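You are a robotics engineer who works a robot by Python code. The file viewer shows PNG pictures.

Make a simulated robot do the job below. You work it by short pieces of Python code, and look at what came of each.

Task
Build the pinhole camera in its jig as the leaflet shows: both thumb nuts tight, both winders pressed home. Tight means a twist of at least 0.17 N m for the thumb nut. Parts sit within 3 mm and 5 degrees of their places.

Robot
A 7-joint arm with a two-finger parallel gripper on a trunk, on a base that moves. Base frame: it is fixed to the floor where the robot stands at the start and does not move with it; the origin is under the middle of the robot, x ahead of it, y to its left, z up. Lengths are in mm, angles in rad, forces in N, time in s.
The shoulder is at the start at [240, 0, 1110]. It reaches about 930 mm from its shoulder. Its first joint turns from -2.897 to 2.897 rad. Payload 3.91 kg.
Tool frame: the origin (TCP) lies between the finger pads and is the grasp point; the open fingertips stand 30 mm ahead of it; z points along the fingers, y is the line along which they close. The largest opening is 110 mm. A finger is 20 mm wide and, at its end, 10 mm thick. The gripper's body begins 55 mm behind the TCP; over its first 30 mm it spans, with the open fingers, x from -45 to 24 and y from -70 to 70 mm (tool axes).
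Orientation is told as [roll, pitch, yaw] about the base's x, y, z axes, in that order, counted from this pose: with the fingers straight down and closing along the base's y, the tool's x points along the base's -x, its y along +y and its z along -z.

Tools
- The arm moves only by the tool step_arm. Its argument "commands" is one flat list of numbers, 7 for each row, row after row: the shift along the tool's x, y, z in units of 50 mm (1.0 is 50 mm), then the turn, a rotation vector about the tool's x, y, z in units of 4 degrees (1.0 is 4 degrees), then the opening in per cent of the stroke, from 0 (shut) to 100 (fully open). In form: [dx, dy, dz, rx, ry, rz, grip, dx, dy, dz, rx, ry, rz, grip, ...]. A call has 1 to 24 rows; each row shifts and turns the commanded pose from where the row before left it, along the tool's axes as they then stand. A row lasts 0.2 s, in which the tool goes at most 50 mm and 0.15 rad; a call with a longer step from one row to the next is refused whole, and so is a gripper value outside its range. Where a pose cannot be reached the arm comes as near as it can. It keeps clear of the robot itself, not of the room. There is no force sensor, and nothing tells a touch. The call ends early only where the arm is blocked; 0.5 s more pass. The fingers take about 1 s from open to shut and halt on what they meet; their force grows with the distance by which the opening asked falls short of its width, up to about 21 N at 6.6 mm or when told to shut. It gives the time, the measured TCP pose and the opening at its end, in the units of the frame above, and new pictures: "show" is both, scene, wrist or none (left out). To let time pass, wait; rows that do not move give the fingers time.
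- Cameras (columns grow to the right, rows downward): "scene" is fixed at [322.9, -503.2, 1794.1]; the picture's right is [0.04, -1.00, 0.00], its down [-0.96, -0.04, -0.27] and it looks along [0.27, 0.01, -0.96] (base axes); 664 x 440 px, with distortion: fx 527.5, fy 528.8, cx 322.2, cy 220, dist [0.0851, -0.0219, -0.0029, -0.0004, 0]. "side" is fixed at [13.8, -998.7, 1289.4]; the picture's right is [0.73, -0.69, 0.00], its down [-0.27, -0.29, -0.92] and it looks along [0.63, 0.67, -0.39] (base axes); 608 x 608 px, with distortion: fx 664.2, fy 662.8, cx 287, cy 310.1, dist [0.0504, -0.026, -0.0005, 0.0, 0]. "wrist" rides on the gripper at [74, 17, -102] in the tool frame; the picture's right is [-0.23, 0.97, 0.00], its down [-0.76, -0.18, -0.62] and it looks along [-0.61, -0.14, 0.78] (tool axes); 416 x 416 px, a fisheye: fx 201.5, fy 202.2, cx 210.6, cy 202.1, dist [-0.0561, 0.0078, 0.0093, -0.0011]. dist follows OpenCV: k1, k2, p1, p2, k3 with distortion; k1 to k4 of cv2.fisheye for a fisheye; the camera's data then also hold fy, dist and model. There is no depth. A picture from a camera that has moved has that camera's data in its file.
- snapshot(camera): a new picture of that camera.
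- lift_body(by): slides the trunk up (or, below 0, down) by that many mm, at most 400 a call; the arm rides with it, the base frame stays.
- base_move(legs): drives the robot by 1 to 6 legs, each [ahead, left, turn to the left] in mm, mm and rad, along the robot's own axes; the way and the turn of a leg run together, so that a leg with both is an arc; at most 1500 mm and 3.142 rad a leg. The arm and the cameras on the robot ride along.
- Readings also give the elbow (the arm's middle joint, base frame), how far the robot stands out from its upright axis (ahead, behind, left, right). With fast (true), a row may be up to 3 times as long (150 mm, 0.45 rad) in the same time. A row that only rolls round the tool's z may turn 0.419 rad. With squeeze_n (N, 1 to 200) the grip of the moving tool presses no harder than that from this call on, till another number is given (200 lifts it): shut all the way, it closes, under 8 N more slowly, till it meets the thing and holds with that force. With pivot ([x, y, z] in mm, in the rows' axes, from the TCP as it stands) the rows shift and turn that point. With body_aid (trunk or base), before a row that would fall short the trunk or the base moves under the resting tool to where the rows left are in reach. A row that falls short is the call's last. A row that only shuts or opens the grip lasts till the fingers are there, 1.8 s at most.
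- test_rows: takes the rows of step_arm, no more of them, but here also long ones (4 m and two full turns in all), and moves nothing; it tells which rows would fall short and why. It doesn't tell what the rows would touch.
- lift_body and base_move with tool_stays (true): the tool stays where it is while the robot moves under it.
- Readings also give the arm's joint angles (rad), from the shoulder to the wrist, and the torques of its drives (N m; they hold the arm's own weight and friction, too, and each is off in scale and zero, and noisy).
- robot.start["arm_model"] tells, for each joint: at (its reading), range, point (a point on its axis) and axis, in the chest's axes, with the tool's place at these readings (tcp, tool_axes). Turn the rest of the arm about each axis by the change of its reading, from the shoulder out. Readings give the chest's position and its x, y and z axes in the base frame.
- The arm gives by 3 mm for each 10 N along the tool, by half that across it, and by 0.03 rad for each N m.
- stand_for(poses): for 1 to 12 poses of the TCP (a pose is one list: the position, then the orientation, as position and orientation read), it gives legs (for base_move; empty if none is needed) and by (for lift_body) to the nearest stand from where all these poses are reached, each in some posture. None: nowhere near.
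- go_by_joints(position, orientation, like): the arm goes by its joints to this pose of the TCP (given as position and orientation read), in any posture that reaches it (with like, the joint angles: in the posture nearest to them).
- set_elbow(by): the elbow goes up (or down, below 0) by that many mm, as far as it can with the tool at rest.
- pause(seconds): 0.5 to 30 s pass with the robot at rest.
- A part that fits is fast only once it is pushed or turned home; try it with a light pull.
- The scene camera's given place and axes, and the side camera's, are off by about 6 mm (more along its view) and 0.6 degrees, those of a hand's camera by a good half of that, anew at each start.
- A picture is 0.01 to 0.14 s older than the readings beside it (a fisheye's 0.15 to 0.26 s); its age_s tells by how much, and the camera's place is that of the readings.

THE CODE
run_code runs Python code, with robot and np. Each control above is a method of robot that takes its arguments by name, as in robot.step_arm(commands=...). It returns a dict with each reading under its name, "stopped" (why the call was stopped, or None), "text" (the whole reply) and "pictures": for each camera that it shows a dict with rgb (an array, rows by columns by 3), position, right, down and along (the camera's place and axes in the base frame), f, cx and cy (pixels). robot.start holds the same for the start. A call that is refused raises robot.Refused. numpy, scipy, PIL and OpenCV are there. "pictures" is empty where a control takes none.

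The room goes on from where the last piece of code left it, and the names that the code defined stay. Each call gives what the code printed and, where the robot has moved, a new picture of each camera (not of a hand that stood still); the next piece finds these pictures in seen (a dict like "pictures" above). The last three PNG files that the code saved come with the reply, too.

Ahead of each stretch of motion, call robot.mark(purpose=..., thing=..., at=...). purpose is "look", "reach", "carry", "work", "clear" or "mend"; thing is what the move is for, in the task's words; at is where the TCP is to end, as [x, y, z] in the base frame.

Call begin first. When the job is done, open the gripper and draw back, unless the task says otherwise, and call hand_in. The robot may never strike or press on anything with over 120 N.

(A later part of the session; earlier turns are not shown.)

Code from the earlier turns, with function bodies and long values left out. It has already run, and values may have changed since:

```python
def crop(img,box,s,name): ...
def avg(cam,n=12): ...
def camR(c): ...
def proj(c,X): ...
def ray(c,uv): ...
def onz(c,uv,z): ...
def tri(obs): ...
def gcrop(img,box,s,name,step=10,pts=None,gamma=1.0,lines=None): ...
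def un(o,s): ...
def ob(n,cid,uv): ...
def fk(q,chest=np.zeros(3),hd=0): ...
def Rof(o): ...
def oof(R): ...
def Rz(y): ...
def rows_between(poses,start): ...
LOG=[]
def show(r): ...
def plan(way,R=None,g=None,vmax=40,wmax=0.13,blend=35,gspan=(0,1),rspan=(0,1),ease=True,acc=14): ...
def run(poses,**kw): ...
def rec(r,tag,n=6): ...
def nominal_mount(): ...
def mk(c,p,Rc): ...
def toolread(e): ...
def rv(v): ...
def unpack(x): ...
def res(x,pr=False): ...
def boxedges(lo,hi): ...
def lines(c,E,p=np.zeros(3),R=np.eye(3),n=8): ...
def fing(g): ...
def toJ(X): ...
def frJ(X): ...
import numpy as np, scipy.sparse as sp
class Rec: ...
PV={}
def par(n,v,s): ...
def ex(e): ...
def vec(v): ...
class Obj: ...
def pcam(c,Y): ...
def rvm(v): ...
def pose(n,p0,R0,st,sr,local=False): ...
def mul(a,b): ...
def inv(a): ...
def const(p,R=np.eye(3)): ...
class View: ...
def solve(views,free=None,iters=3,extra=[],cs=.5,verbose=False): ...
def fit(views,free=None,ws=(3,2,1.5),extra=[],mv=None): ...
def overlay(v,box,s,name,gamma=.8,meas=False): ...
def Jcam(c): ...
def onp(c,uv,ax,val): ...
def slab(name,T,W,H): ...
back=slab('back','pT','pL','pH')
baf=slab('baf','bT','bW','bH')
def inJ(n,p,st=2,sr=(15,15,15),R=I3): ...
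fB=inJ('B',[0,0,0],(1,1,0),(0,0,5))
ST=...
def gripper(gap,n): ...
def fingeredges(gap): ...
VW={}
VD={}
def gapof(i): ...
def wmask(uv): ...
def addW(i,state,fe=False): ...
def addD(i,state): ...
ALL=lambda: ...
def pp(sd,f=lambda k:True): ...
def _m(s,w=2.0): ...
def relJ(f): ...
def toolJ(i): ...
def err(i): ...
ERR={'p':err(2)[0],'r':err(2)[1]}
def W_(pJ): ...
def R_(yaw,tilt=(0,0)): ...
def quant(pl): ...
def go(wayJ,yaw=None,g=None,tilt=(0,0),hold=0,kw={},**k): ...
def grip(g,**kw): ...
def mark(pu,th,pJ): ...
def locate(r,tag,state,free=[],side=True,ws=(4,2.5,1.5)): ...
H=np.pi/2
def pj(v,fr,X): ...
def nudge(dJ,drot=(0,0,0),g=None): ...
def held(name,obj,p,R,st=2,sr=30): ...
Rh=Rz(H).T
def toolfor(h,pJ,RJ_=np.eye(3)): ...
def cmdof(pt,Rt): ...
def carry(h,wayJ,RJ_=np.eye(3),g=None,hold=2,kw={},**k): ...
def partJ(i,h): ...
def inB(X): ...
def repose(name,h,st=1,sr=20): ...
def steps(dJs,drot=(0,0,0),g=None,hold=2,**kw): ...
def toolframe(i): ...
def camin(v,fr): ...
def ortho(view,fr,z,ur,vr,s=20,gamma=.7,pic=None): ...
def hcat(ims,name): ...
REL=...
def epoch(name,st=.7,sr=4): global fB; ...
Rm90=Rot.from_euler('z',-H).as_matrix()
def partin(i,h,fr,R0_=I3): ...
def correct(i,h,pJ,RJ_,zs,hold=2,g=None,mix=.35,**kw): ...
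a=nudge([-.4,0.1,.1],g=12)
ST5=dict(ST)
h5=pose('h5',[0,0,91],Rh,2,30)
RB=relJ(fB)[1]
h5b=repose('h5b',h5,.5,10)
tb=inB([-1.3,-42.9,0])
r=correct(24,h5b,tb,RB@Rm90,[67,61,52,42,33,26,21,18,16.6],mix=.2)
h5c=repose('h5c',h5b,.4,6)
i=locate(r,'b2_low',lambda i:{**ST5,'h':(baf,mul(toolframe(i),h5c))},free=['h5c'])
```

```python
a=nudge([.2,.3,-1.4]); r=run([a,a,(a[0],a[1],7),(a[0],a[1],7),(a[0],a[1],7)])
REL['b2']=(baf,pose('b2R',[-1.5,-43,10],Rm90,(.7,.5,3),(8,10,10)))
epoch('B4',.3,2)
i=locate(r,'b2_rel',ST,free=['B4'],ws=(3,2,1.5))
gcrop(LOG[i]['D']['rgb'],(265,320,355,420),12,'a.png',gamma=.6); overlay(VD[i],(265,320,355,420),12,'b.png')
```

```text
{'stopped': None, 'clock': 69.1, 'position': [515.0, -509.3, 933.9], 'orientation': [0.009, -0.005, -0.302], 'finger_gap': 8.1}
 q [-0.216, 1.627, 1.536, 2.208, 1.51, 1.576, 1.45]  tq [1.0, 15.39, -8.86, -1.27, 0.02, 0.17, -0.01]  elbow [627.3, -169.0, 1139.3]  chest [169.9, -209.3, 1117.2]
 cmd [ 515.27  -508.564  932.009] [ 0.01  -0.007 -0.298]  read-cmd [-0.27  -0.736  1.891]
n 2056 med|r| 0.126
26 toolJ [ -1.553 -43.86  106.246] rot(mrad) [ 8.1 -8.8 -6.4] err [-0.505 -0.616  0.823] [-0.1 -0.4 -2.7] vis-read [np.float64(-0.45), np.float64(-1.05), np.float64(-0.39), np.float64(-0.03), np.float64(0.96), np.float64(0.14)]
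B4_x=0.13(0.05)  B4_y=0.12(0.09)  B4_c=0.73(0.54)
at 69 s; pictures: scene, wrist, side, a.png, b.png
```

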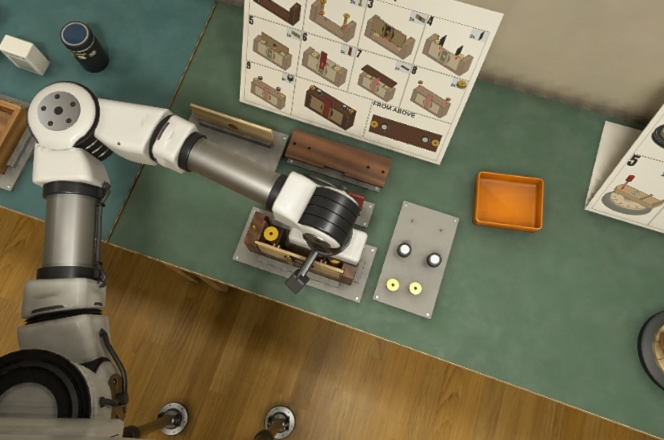

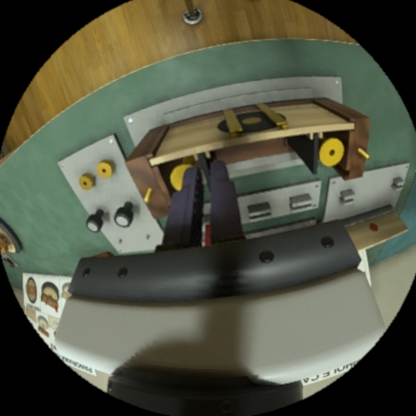

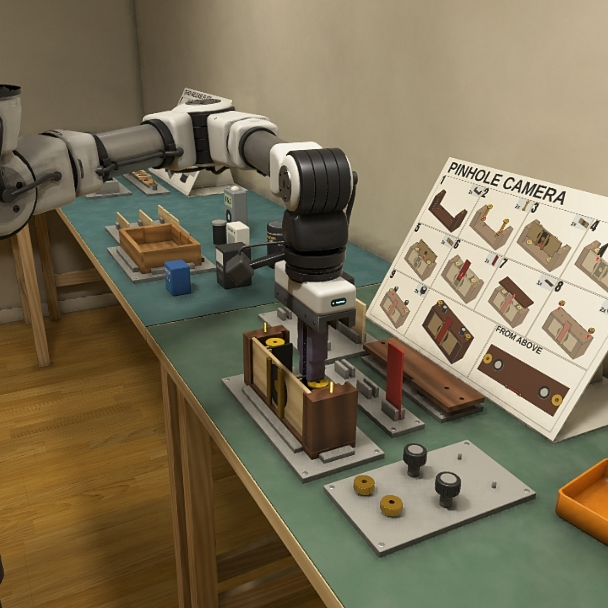

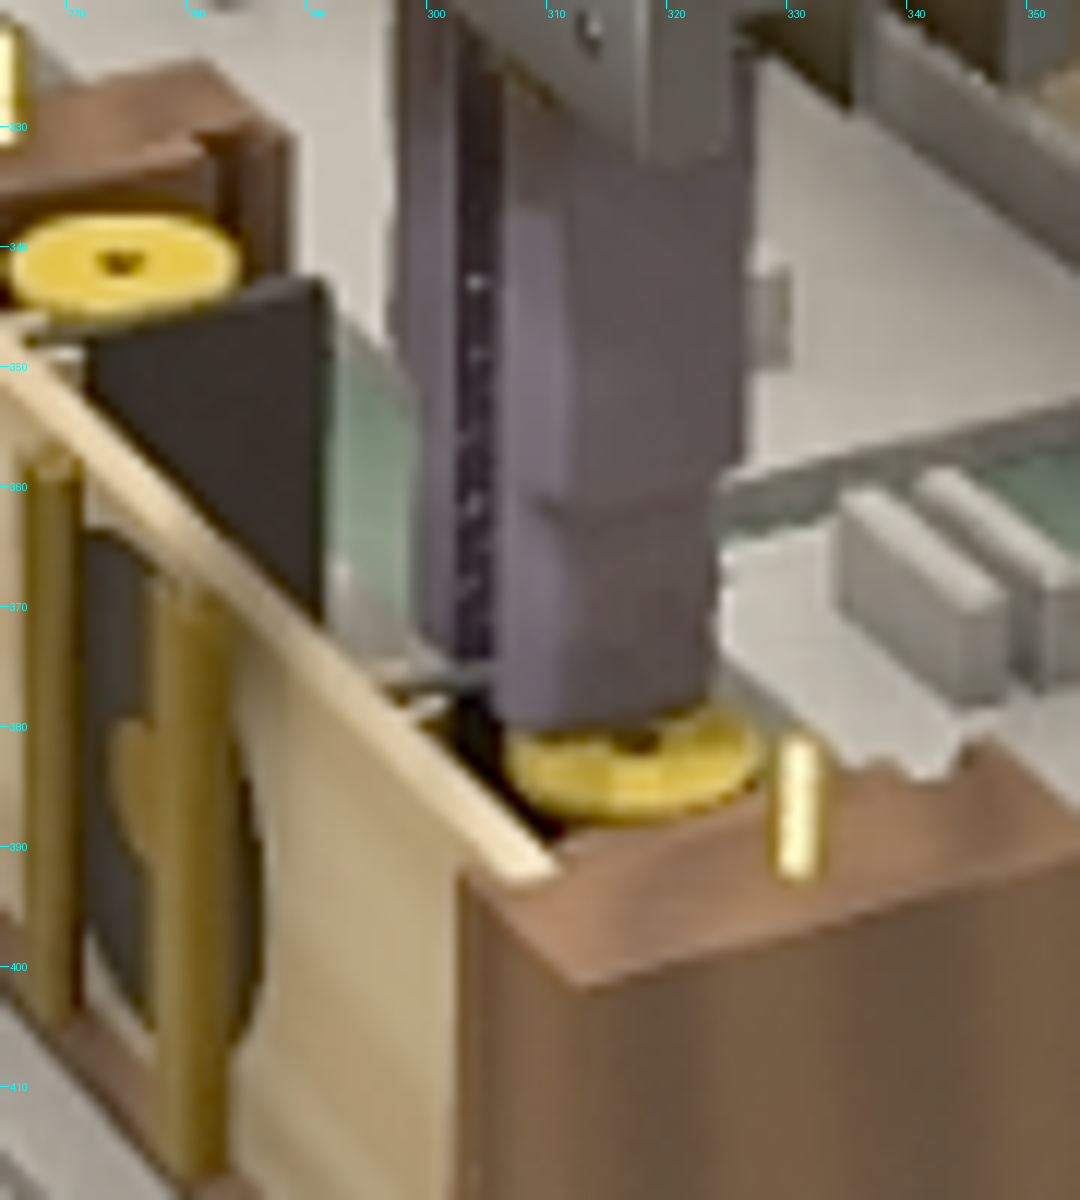

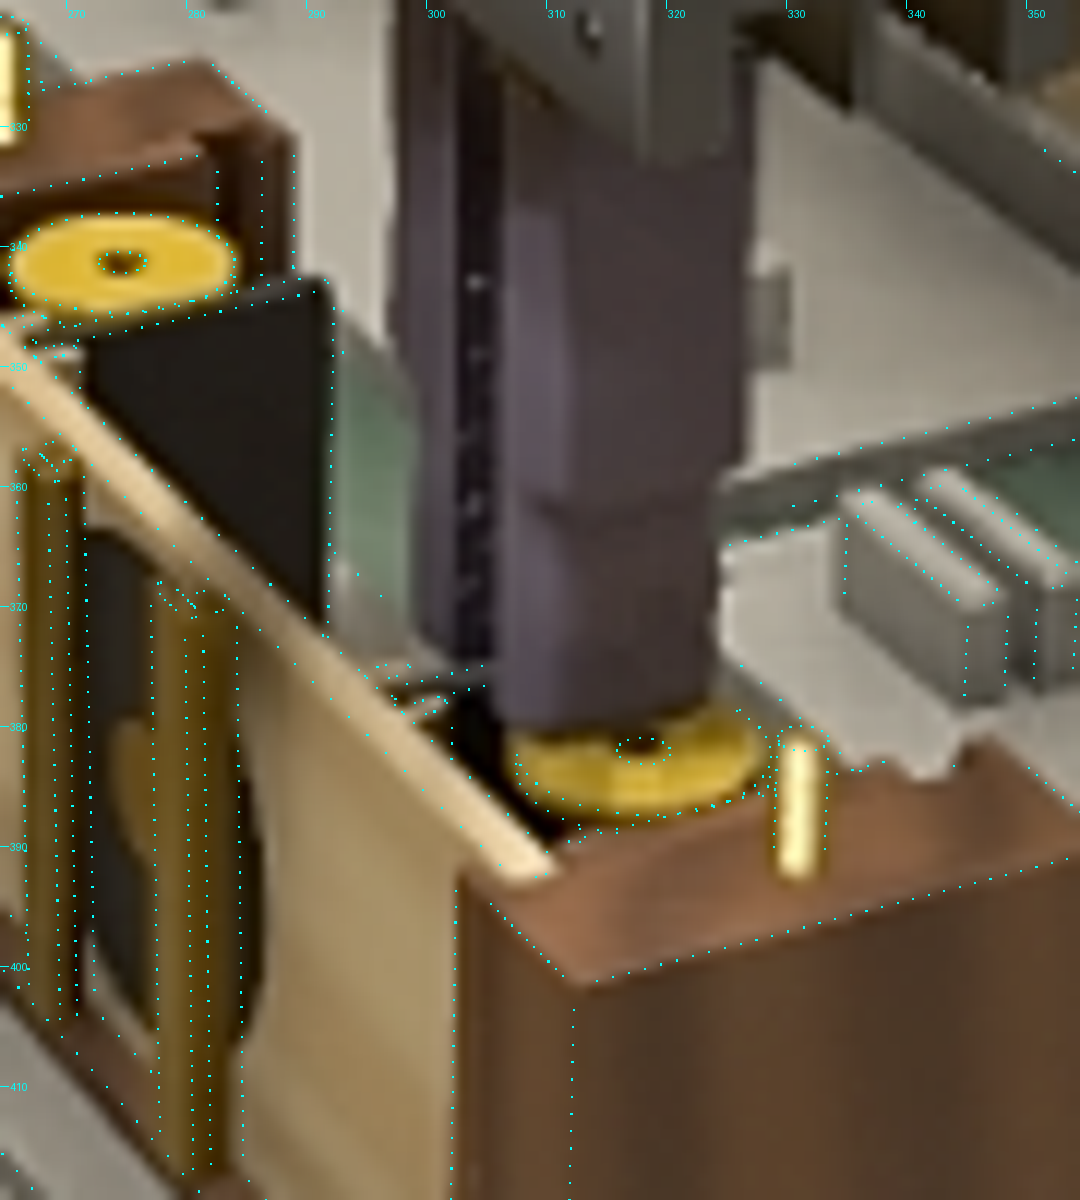

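```python
pb,Rb_=relJ(ST['back'][1]); print(pb)
mark('reach','back panel',[pb[0],pb[1],78])
ERR.update(p=np.array([0,-.8,0]),r=np.array([-.003,.001,-.001]))
r=go([[-1.6,-43.8,138],[pb[0],pb[1],138],[pb[0],pb[1],77.5]],H,g=22,gspan=(.3,.33),hold=2,blend=28,rspan=(.06,.85))
i=locate(r,'back_at',ST,free=['bk','b2R'],ws=(3,2,1.5))
print(relJ(mul(ST['back'][1],const([0,0,57]))))
overlay(VW[i],(130,40,300,250),6,'a.png'); overlay(VD[i],(225,230,415,460),6,'b.png')
```

```text
[185.28  209.714   0.001]
{'stopped': None, 'clock': 73.2, 'position': [765.9, -320.1, 905.2], 'orientation': [0.004, 0.0, 1.276], 'finger_gap': 24.2}
 q [-0.67, 1.58, 1.606, 1.772, 1.567, 1.538, 0.763]  tq [0.9, 17.56, -9.66, -0.73, 0.07, 0.07, -0.05]  elbow [573.3, -14.7, 1123.2]  chest [169.3, -209.4, 1120.2]
 cmd [ 767.136 -319.906  904.209] [ 0.002 -0.005  1.277]  read-cmd [-1.236 -0.194  0.991]
n 1591 med|r| 0.086
27 toolJ [184.592 209.974  77.632] rot(mrad) [   2.1    1.2 1570.9] err [-0.583 -0.352  0.134] [-3.6  3.4 -0.9] vis-read [np.float64(-0.89), np.float64(-0.37), np.float64(-0.1), np.float64(-1.01), np.float64(-0.03), np.float64(0.82)]
bk_x=-0.25(0.33)  bk_y=-0.53(0.19)  bk_z=0.00(0.01)  bk_a=-0.36(1.91)  bk_b=-5.38(5.50)  bk_c=-0.96(1.56)  b2R_x=0.03(0.52)  b2R_y=-0.04(0.48)  b2R_z=-0.09(0.63)  b2R_a=0.64(7.63)  b2R_b=-4.81(7.41)  b2R_c=-0.21(9.96)
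(array([184.94 , 209.492,  56.999]), array([[ 1.   ,  0.001, -0.005],
       [-0.001,  1.   ,  0.   ],
       [ 0.005, -0.   ,  1.   ]]))
at 73 s; pictures: scene, wrist, side, a.png, b.png
```

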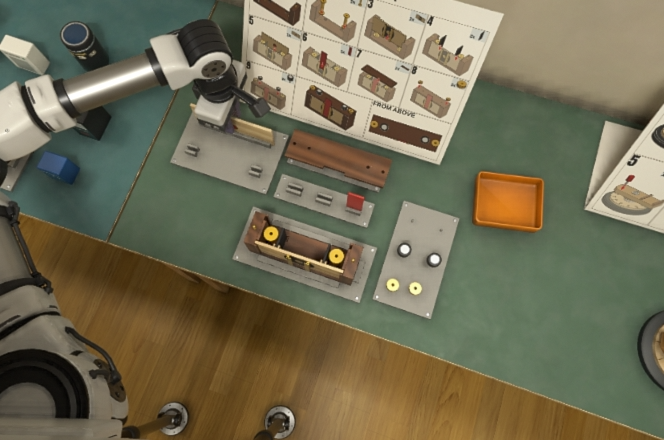

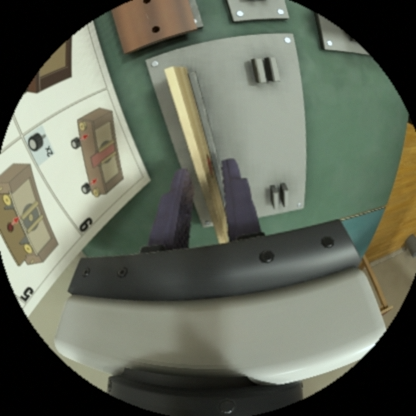

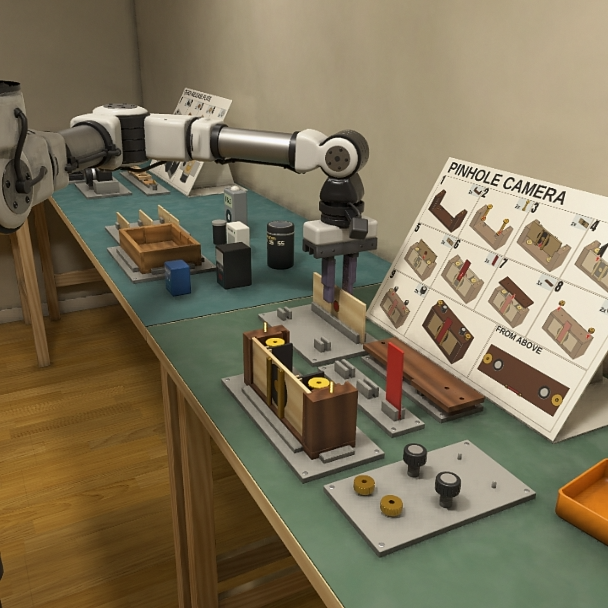

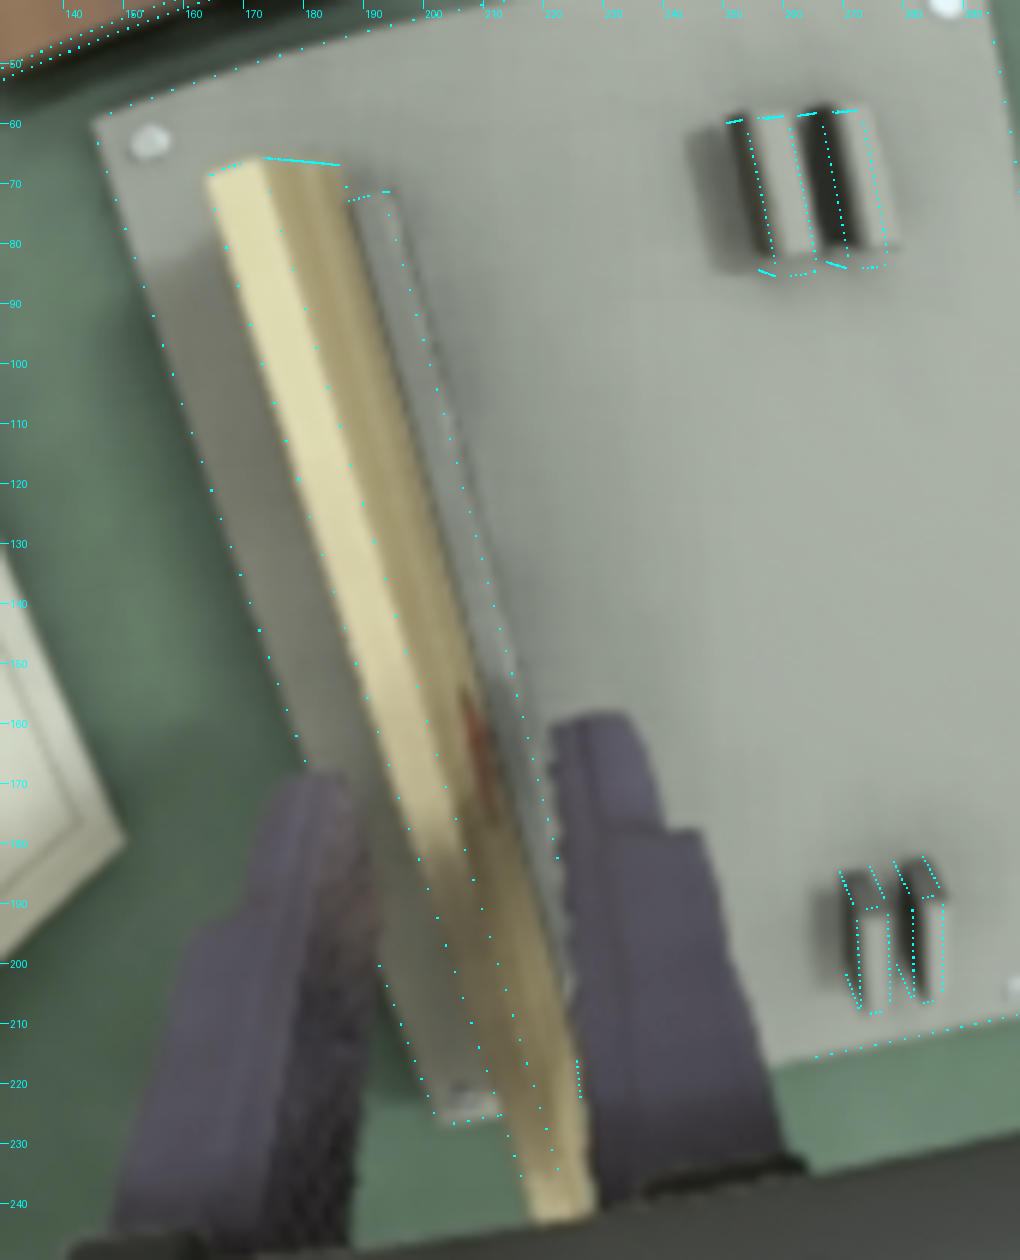

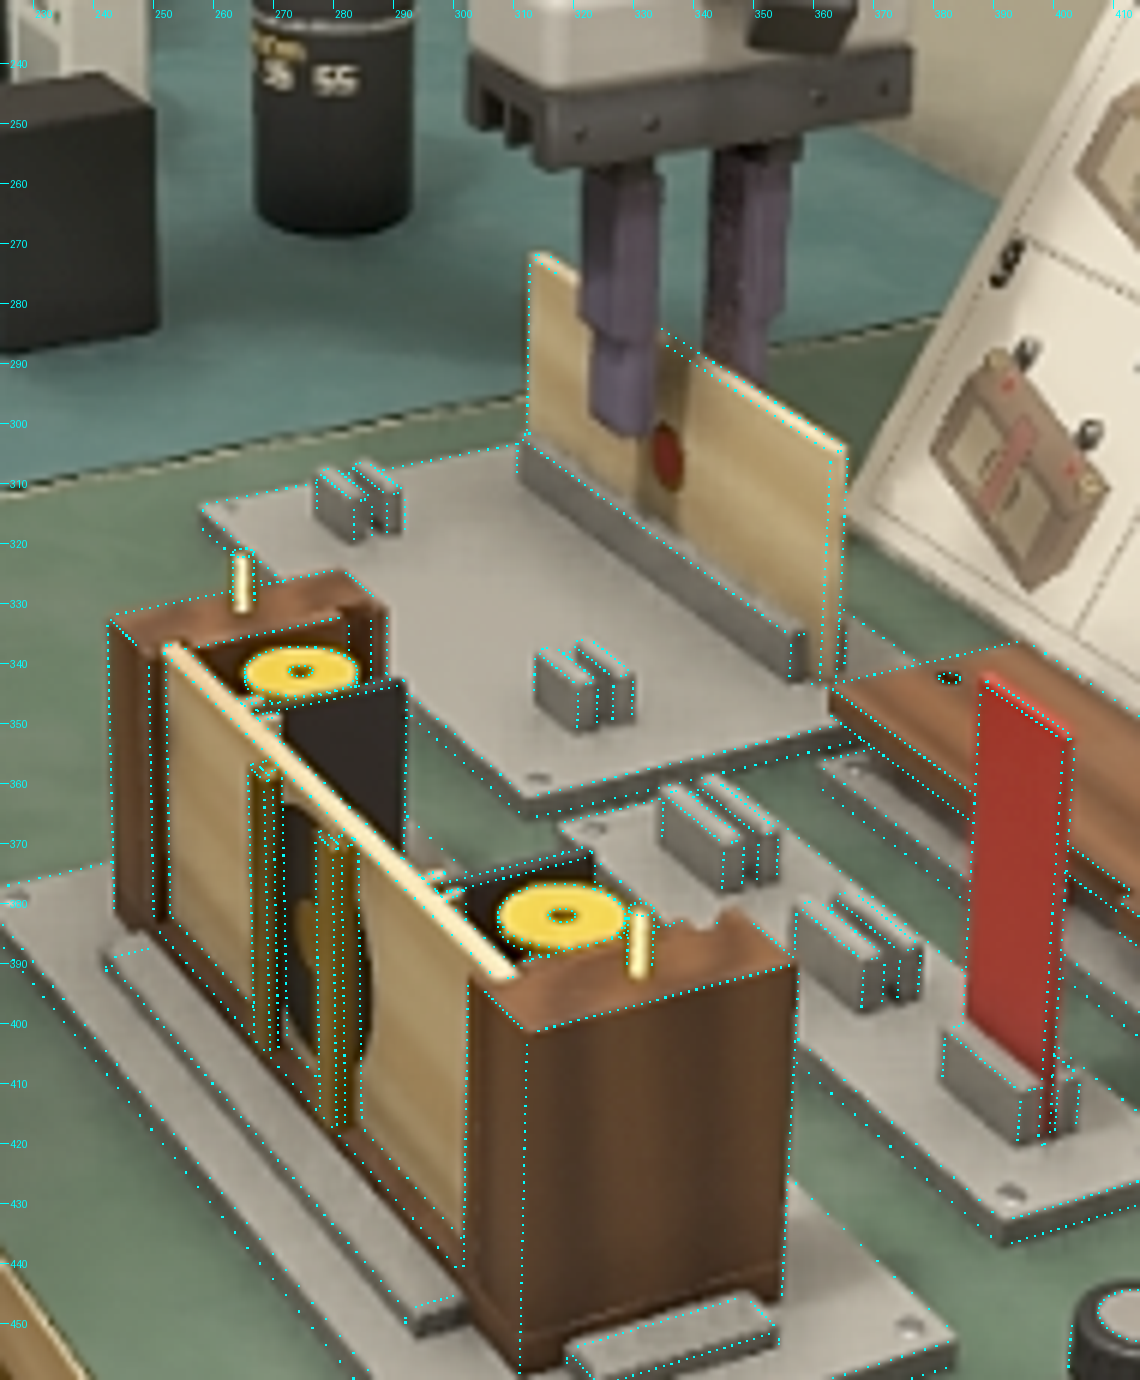

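```python
a=nudge([.3,-.3,0],g=14); r=run([a,(a[0],a[1],0)])
tgt=inB([22.5,0,PV['bf']]); print(tgt)
mark('carry','back panel',[tgt[0],tgt[1],88])
ERR.update(p=np.array([0,-.2,.5]),r=np.array([-.002,.001,-.001]))
r=go([[184.9,209.6,182],[tgt[0],tgt[1],182],[tgt[0],tgt[1],162]],H-.002,hold=2,blend=30)
ST6=dict(ST); del ST6['back']
h6=pose('h6',[0,0,77.7],Rh,2,20)
i=locate(r,'back_over',lambda i:{**ST6,'h':(back,mul(toolframe(i),h6))},free=['h6','B4'],ws=(4,3,2,1.5))
print('panel in body',partin(i,h6,fB))
overlay(VW[i],(130,30,300,250),6.4,'a.png'); overlay(VD[i],(235,250,385,420),8,'b.png')
```

```text
{'stopped': None, 'clock': 74.4, 'position': [765.8, -319.9, 904.8], 'orientation': [0.004, 0.0, 1.276], 'finger_gap': 4.2}
 q [-0.67, 1.58, 1.606, 1.773, 1.567, 1.536, 0.763]  tq [1.52, 18.4, -9.95, -0.67, 0.01, 0.1, 0.03]  elbow [575.4, -11.6, 1123.3]  chest [169.4, -209.4, 1120.2]
 cmd [ 767.336 -320.281  904.208] [ 0.002 -0.005  1.277]  read-cmd [-1.536  0.381  0.592]
[22.117 -0.175  9.917]
{'stopped': None, 'clock': 77.3, 'position': [551.4, -475.3, 988.7], 'orientation': [0.004, 0.0, 1.276], 'finger_gap': 4.2}
 q [-0.361, 1.765, 1.456, 2.189, 1.344, 1.552, 0.028]  tq [1.29, 14.14, -9.07, -1.88, 0.09, 0.04, 0.0]  elbow [614.6, -118.0, 1191.9]  chest [169.9, -210.2, 1119.9]
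 cmd [ 550.16  -474.168  988.121] [ 0.001 -0.004  1.275]  read-cmd [ 1.24  -1.132  0.579]
n 2219 med|r| 0.11
28 toolJ [ 22.454  -1.527 162.885] rot(mrad) [   0.6   -1.1 1570.7] err [-0.069 -1.594  1.382] [-0.8  1.2  0.9] vis-read [np.float64(0.99), np.float64(-0.69), np.float64(0.2), np.float64(1.26), np.float64(-2.08), np.float64(1.45)]
B4_x=0.10(0.05)  B4_y=-0.04(0.08)  B4_c=0.31(0.60)  h6_x=0.39(0.13)  h6_y=-0.21(0.13)  h6_z=0.36(0.20)  h6_a=2.93(1.88)  h6_b=0.85(2.03)  h6_c=1.15(1.33)
panel in body (array([23.035, -1.494, 84.823]), array([ 0.2, -2.3,  1.2]))
at 77 s; pictures: scene, wrist, side, a.png, b.png
```

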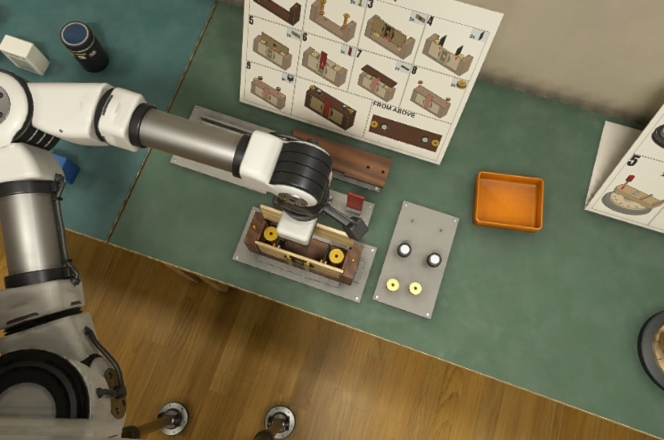

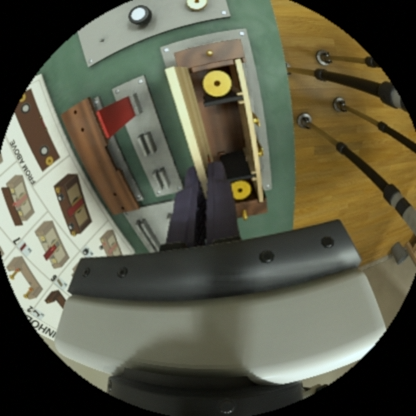

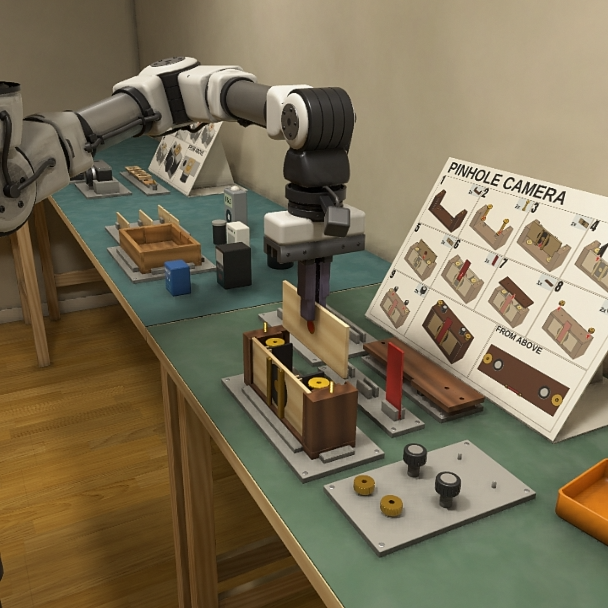

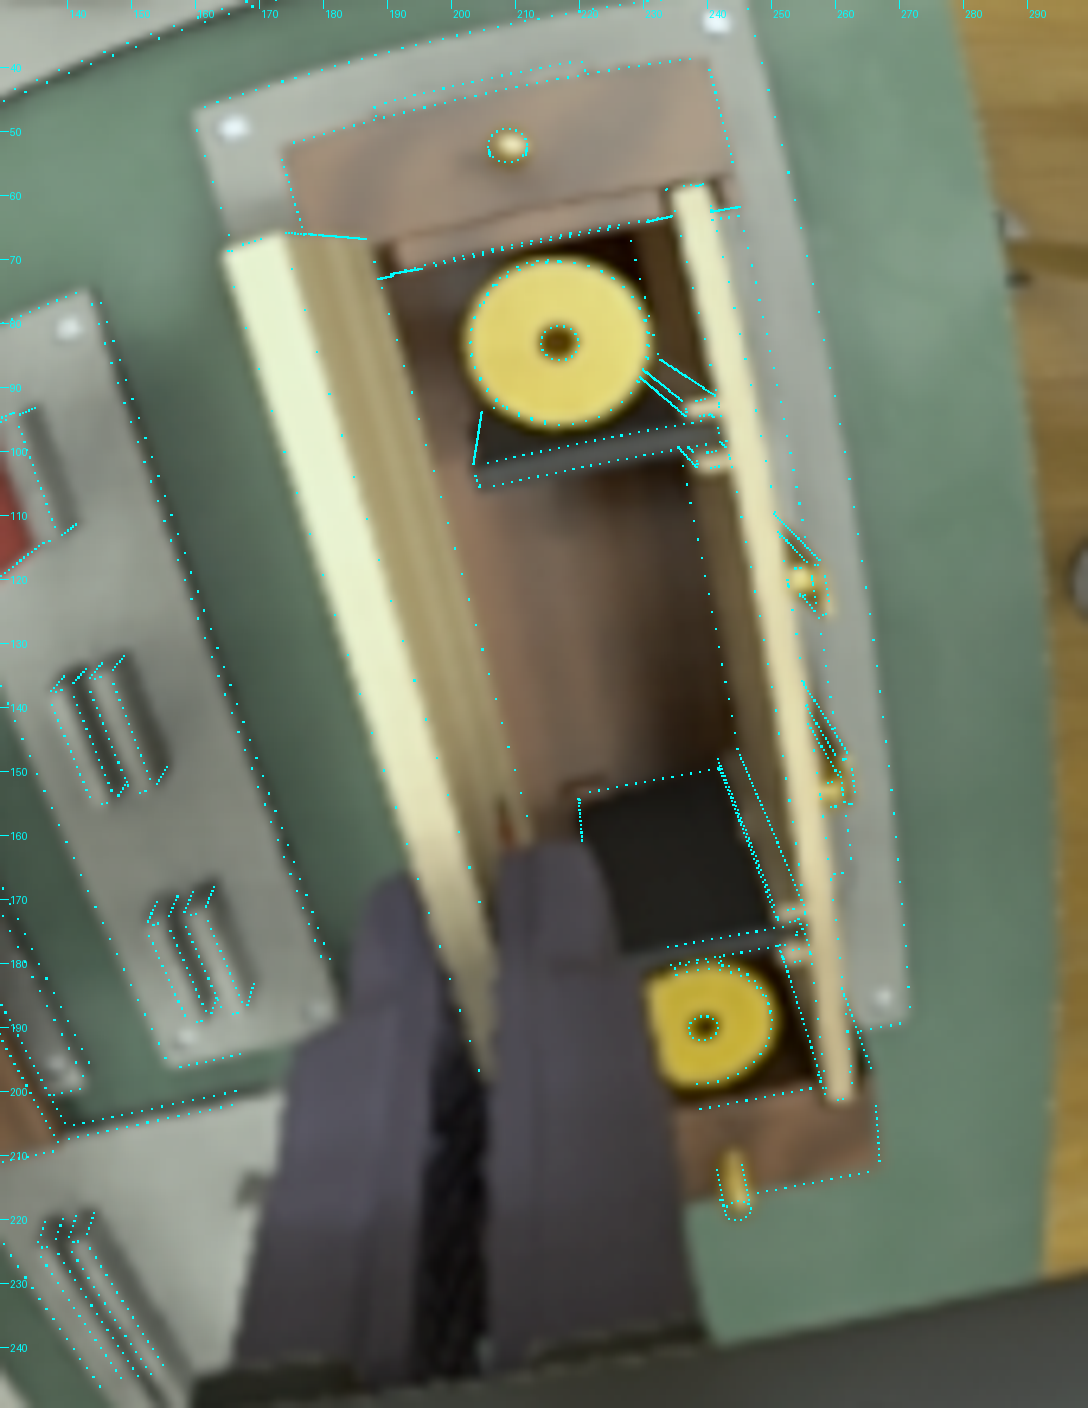

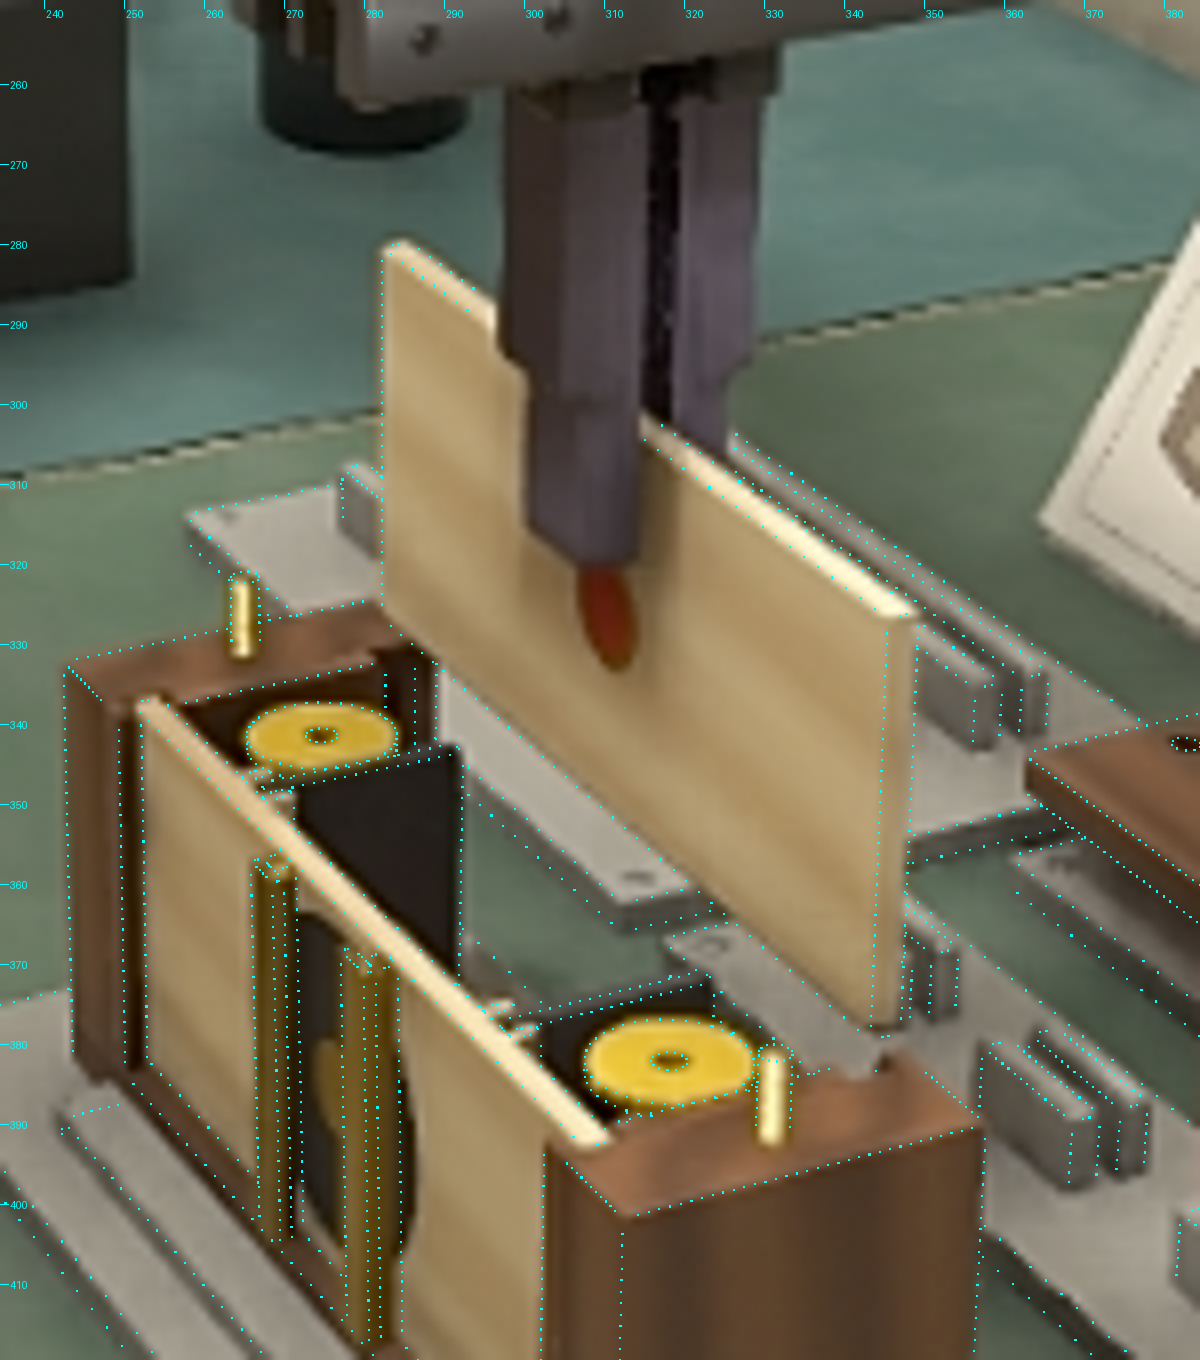

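```python
RB=relJ(fB)[1]; tgt=inB([22.6,0.1,0])
r=correct(28,h6,tgt,RB,[83,81.5,80,78.5,77,75.5,74],mix=.25)
h6b=repose('h6b',h6,.5,8); epoch('B5',.4,2)
ST6=dict(ST); del ST6['back']
i=locate(r,'back_in',lambda i:{**ST6,'h':(back,mul(toolframe(i),h6b))},free=['h6b','B5'])
print('panel in body',partin(i,h6b,fB))
overlay(VW[i],(140,30,260,150),9,'a.png'); overlay(VD[i],(235,250,385,420),7,'b.png')
```

```text
{'stopped': None, 'clock': 79.2, 'position': [551.9, -473.4, 978.1], 'orientation': [0.004, 0.001, 1.276], 'finger_gap': 4.2}
 q [-0.368, 1.751, 1.478, 2.197, 1.368, 1.538, 0.03]  tq [0.57, 14.49, -9.05, -2.18, 0.03, 0.47, -0.02]  elbow [612.0, -115.7, 1187.6]  chest [169.9, -210.4, 1119.9]
 cmd [ 550.362 -472.791  977.597] [ 0.004 -0.004  1.274]  read-cmd [ 1.538 -0.609  0.503]
n 2134 med|r| 0.108
29 toolJ [ 22.532   0.678 151.435] rot(mrad) [   1.5    1.9 1571. ] err [ 0.431 -0.858  0.46 ] [-4.1  0.6  2. ] vis-read [np.float64(-0.44), np.float64(-1.75), np.float64(0.63), np.float64(1.75), np.float64(-2.49), np.float64(-0.41)]
h6b_x=-0.18(0.12)  h6b_y=0.04(0.13)  h6b_z=-0.81(0.19)  h6b_a=0.67(2.00)  h6b_b=-2.32(1.91)  h6b_c=-0.48(1.30)  B5_x=0.06(0.05)  B5_y=0.34(0.08)  B5_c=1.74(0.62)
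panel in body (array([22.942,  0.294, 74.187]), array([-0.4, -2.1,  0.2]))
at 79 s; pictures: scene, wrist, side, a.png, b.png
```

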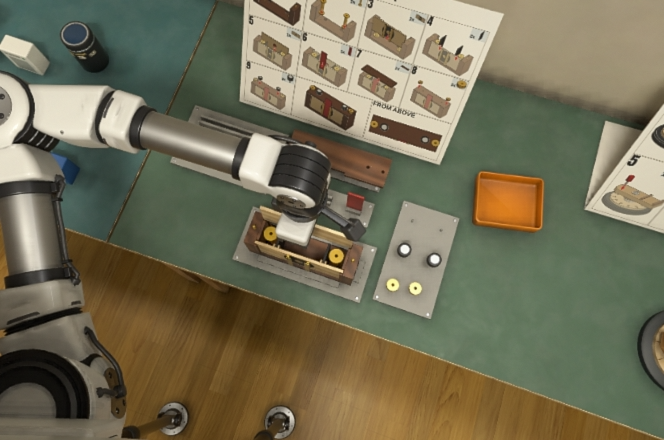

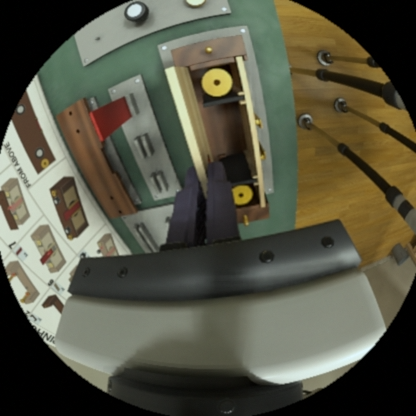

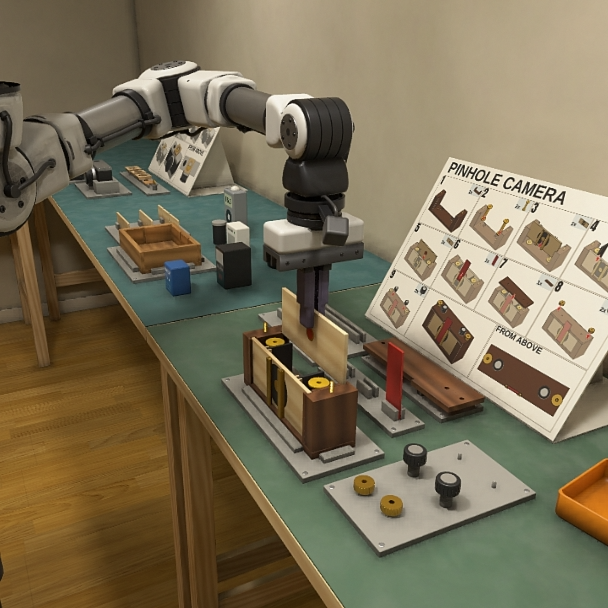

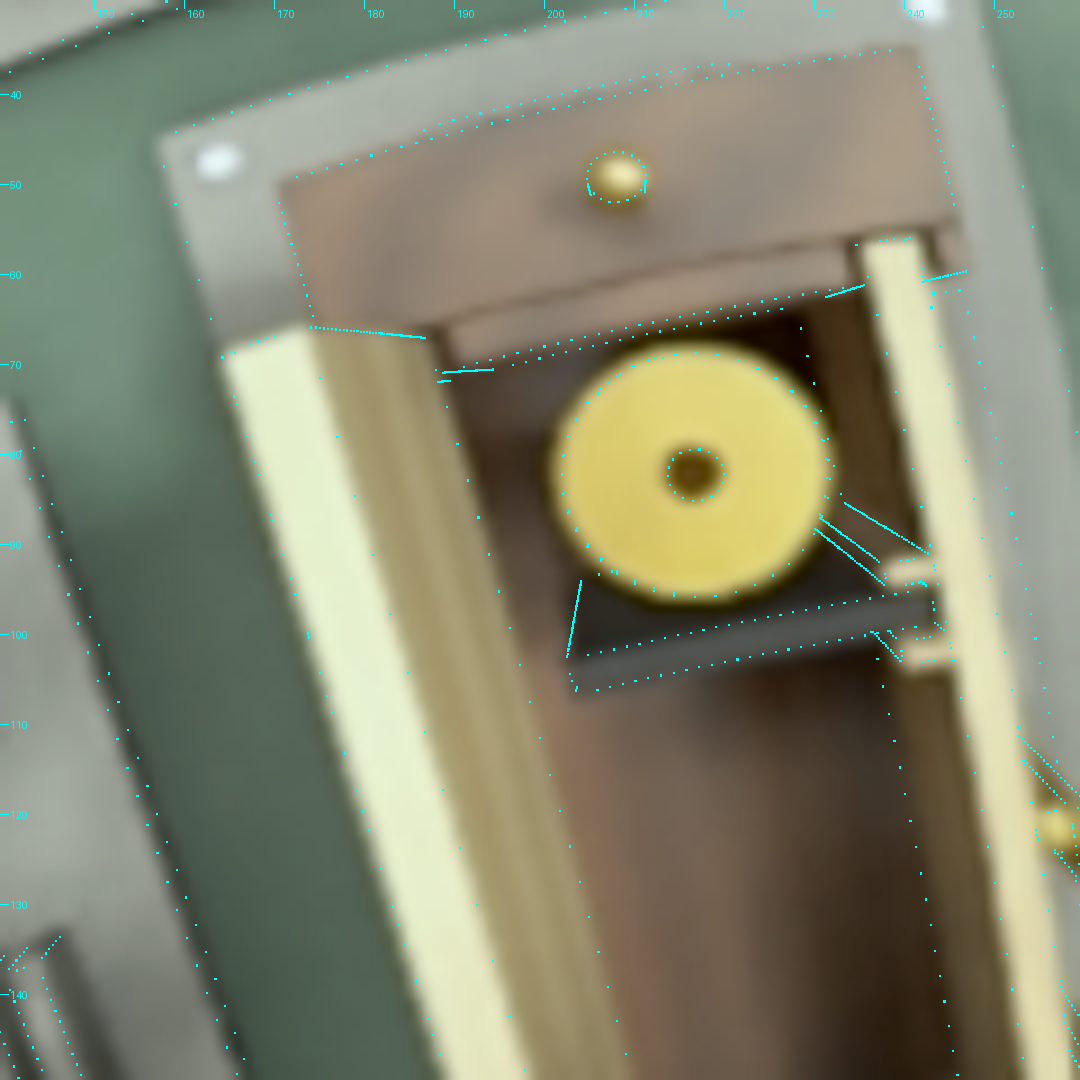

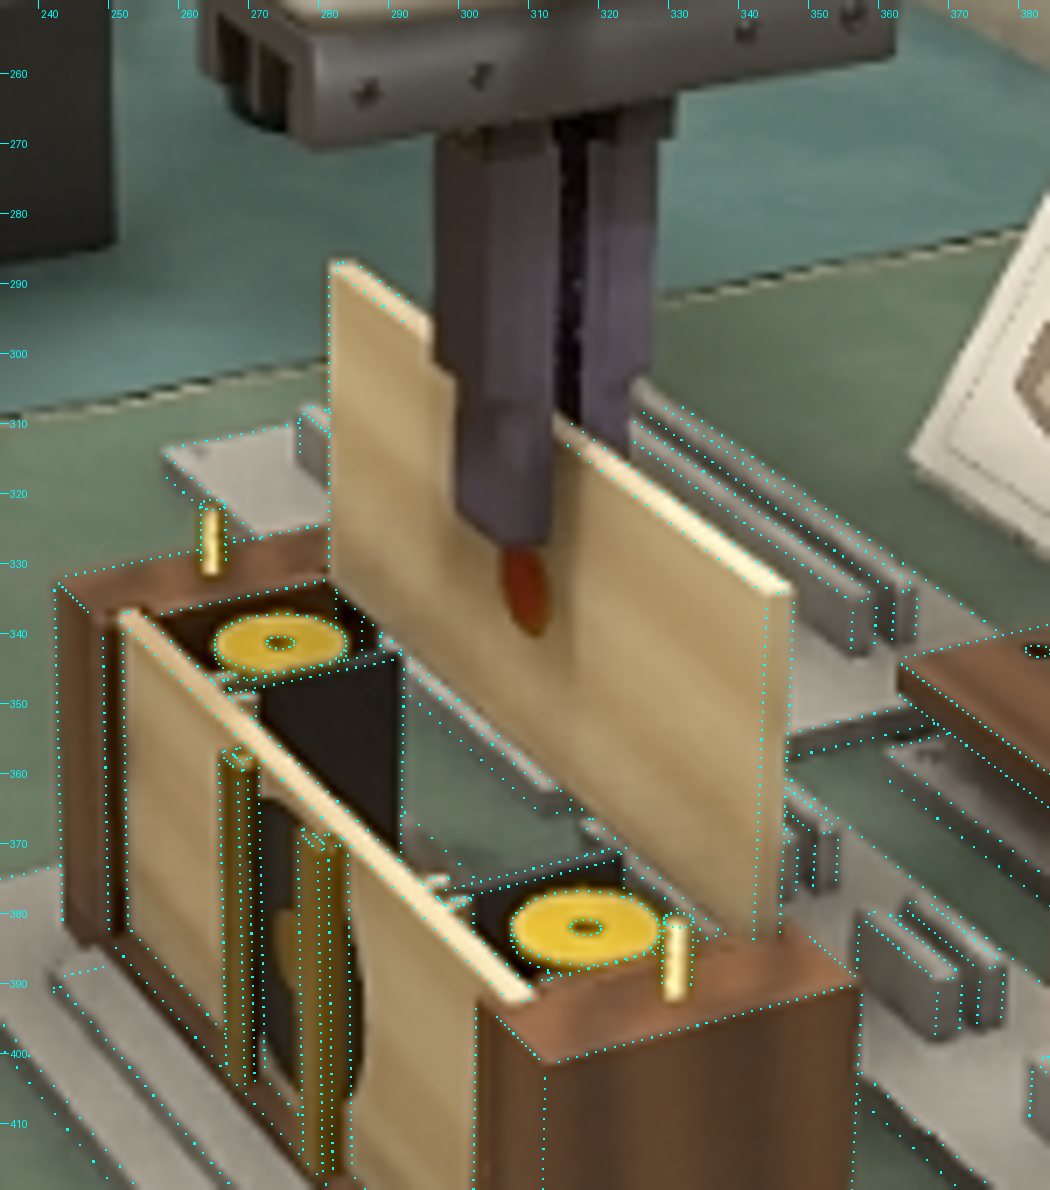

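```python
zs=[-2,-5,-10,-18,-28,-38,-48,-56,-61,-63.5,-65]
r=steps([[-.3,-.4,z] for z in zs])
h6c=repose('h6c',h6b,.7,8); epoch('B6',.4,2)
ST6=dict(ST); del ST6['back']
i=locate(r,'back_down',lambda i:{**ST6,'h':(back,mul(toolframe(i),h6c))},free=['h6c','B6'])
print('panel in body',partin(i,h6c,fB))
overlay(VW[i],(130,30,310,230),6,'a.png'); overlay(VD[i],(225,300,375,460),7,'b.png')
```

```text
{'stopped': None, 'clock': 81.9, 'position': [549.3, -472.7, 913.9], 'orientation': [0.002, 0.0, 1.276], 'finger_gap': 4.2}
 q [-0.351, 1.682, 1.628, 2.215, 1.513, 1.457, 0.007]  tq [0.7, 14.79, -7.81, -0.68, -0.02, 0.12, -0.02]  elbow [616.9, -121.2, 1158.9]  chest [169.8, -210.3, 1120.0]
 cmd [ 549.886 -472.947  912.597] [ 0.004 -0.004  1.274]  read-cmd [-0.586  0.247  1.303]
n 1992 med|r| 0.108
30 toolJ [21.797 -0.412 87.226] rot(mrad) [  -0.5   -1.3 1570.7] err [-0.185 -1.394  1.25 ] [-1.7 -2.2  1.7] vis-read [np.float64(-0.28), np.float64(-0.33), np.float64(-0.02), np.float64(2.07), np.float64(-2.56), np.float64(0.16)]
h6c_x=0.19(0.24)  h6c_y=0.13(0.34)  h6c_z=-0.51(0.27)  h6c_a=1.15(4.92)  h6c_b=5.03(3.45)  h6c_c=0.26(2.38)  B6_x=-0.16(0.05)  B6_y=-0.08(0.08)  B6_c=-1.28(0.63)
panel in body (array([22.399, -0.641, 10.491]), array([-2.3, -5.2,  0.9]))
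at 82 s; pictures: scene, wrist, side, a.png, b.png
```

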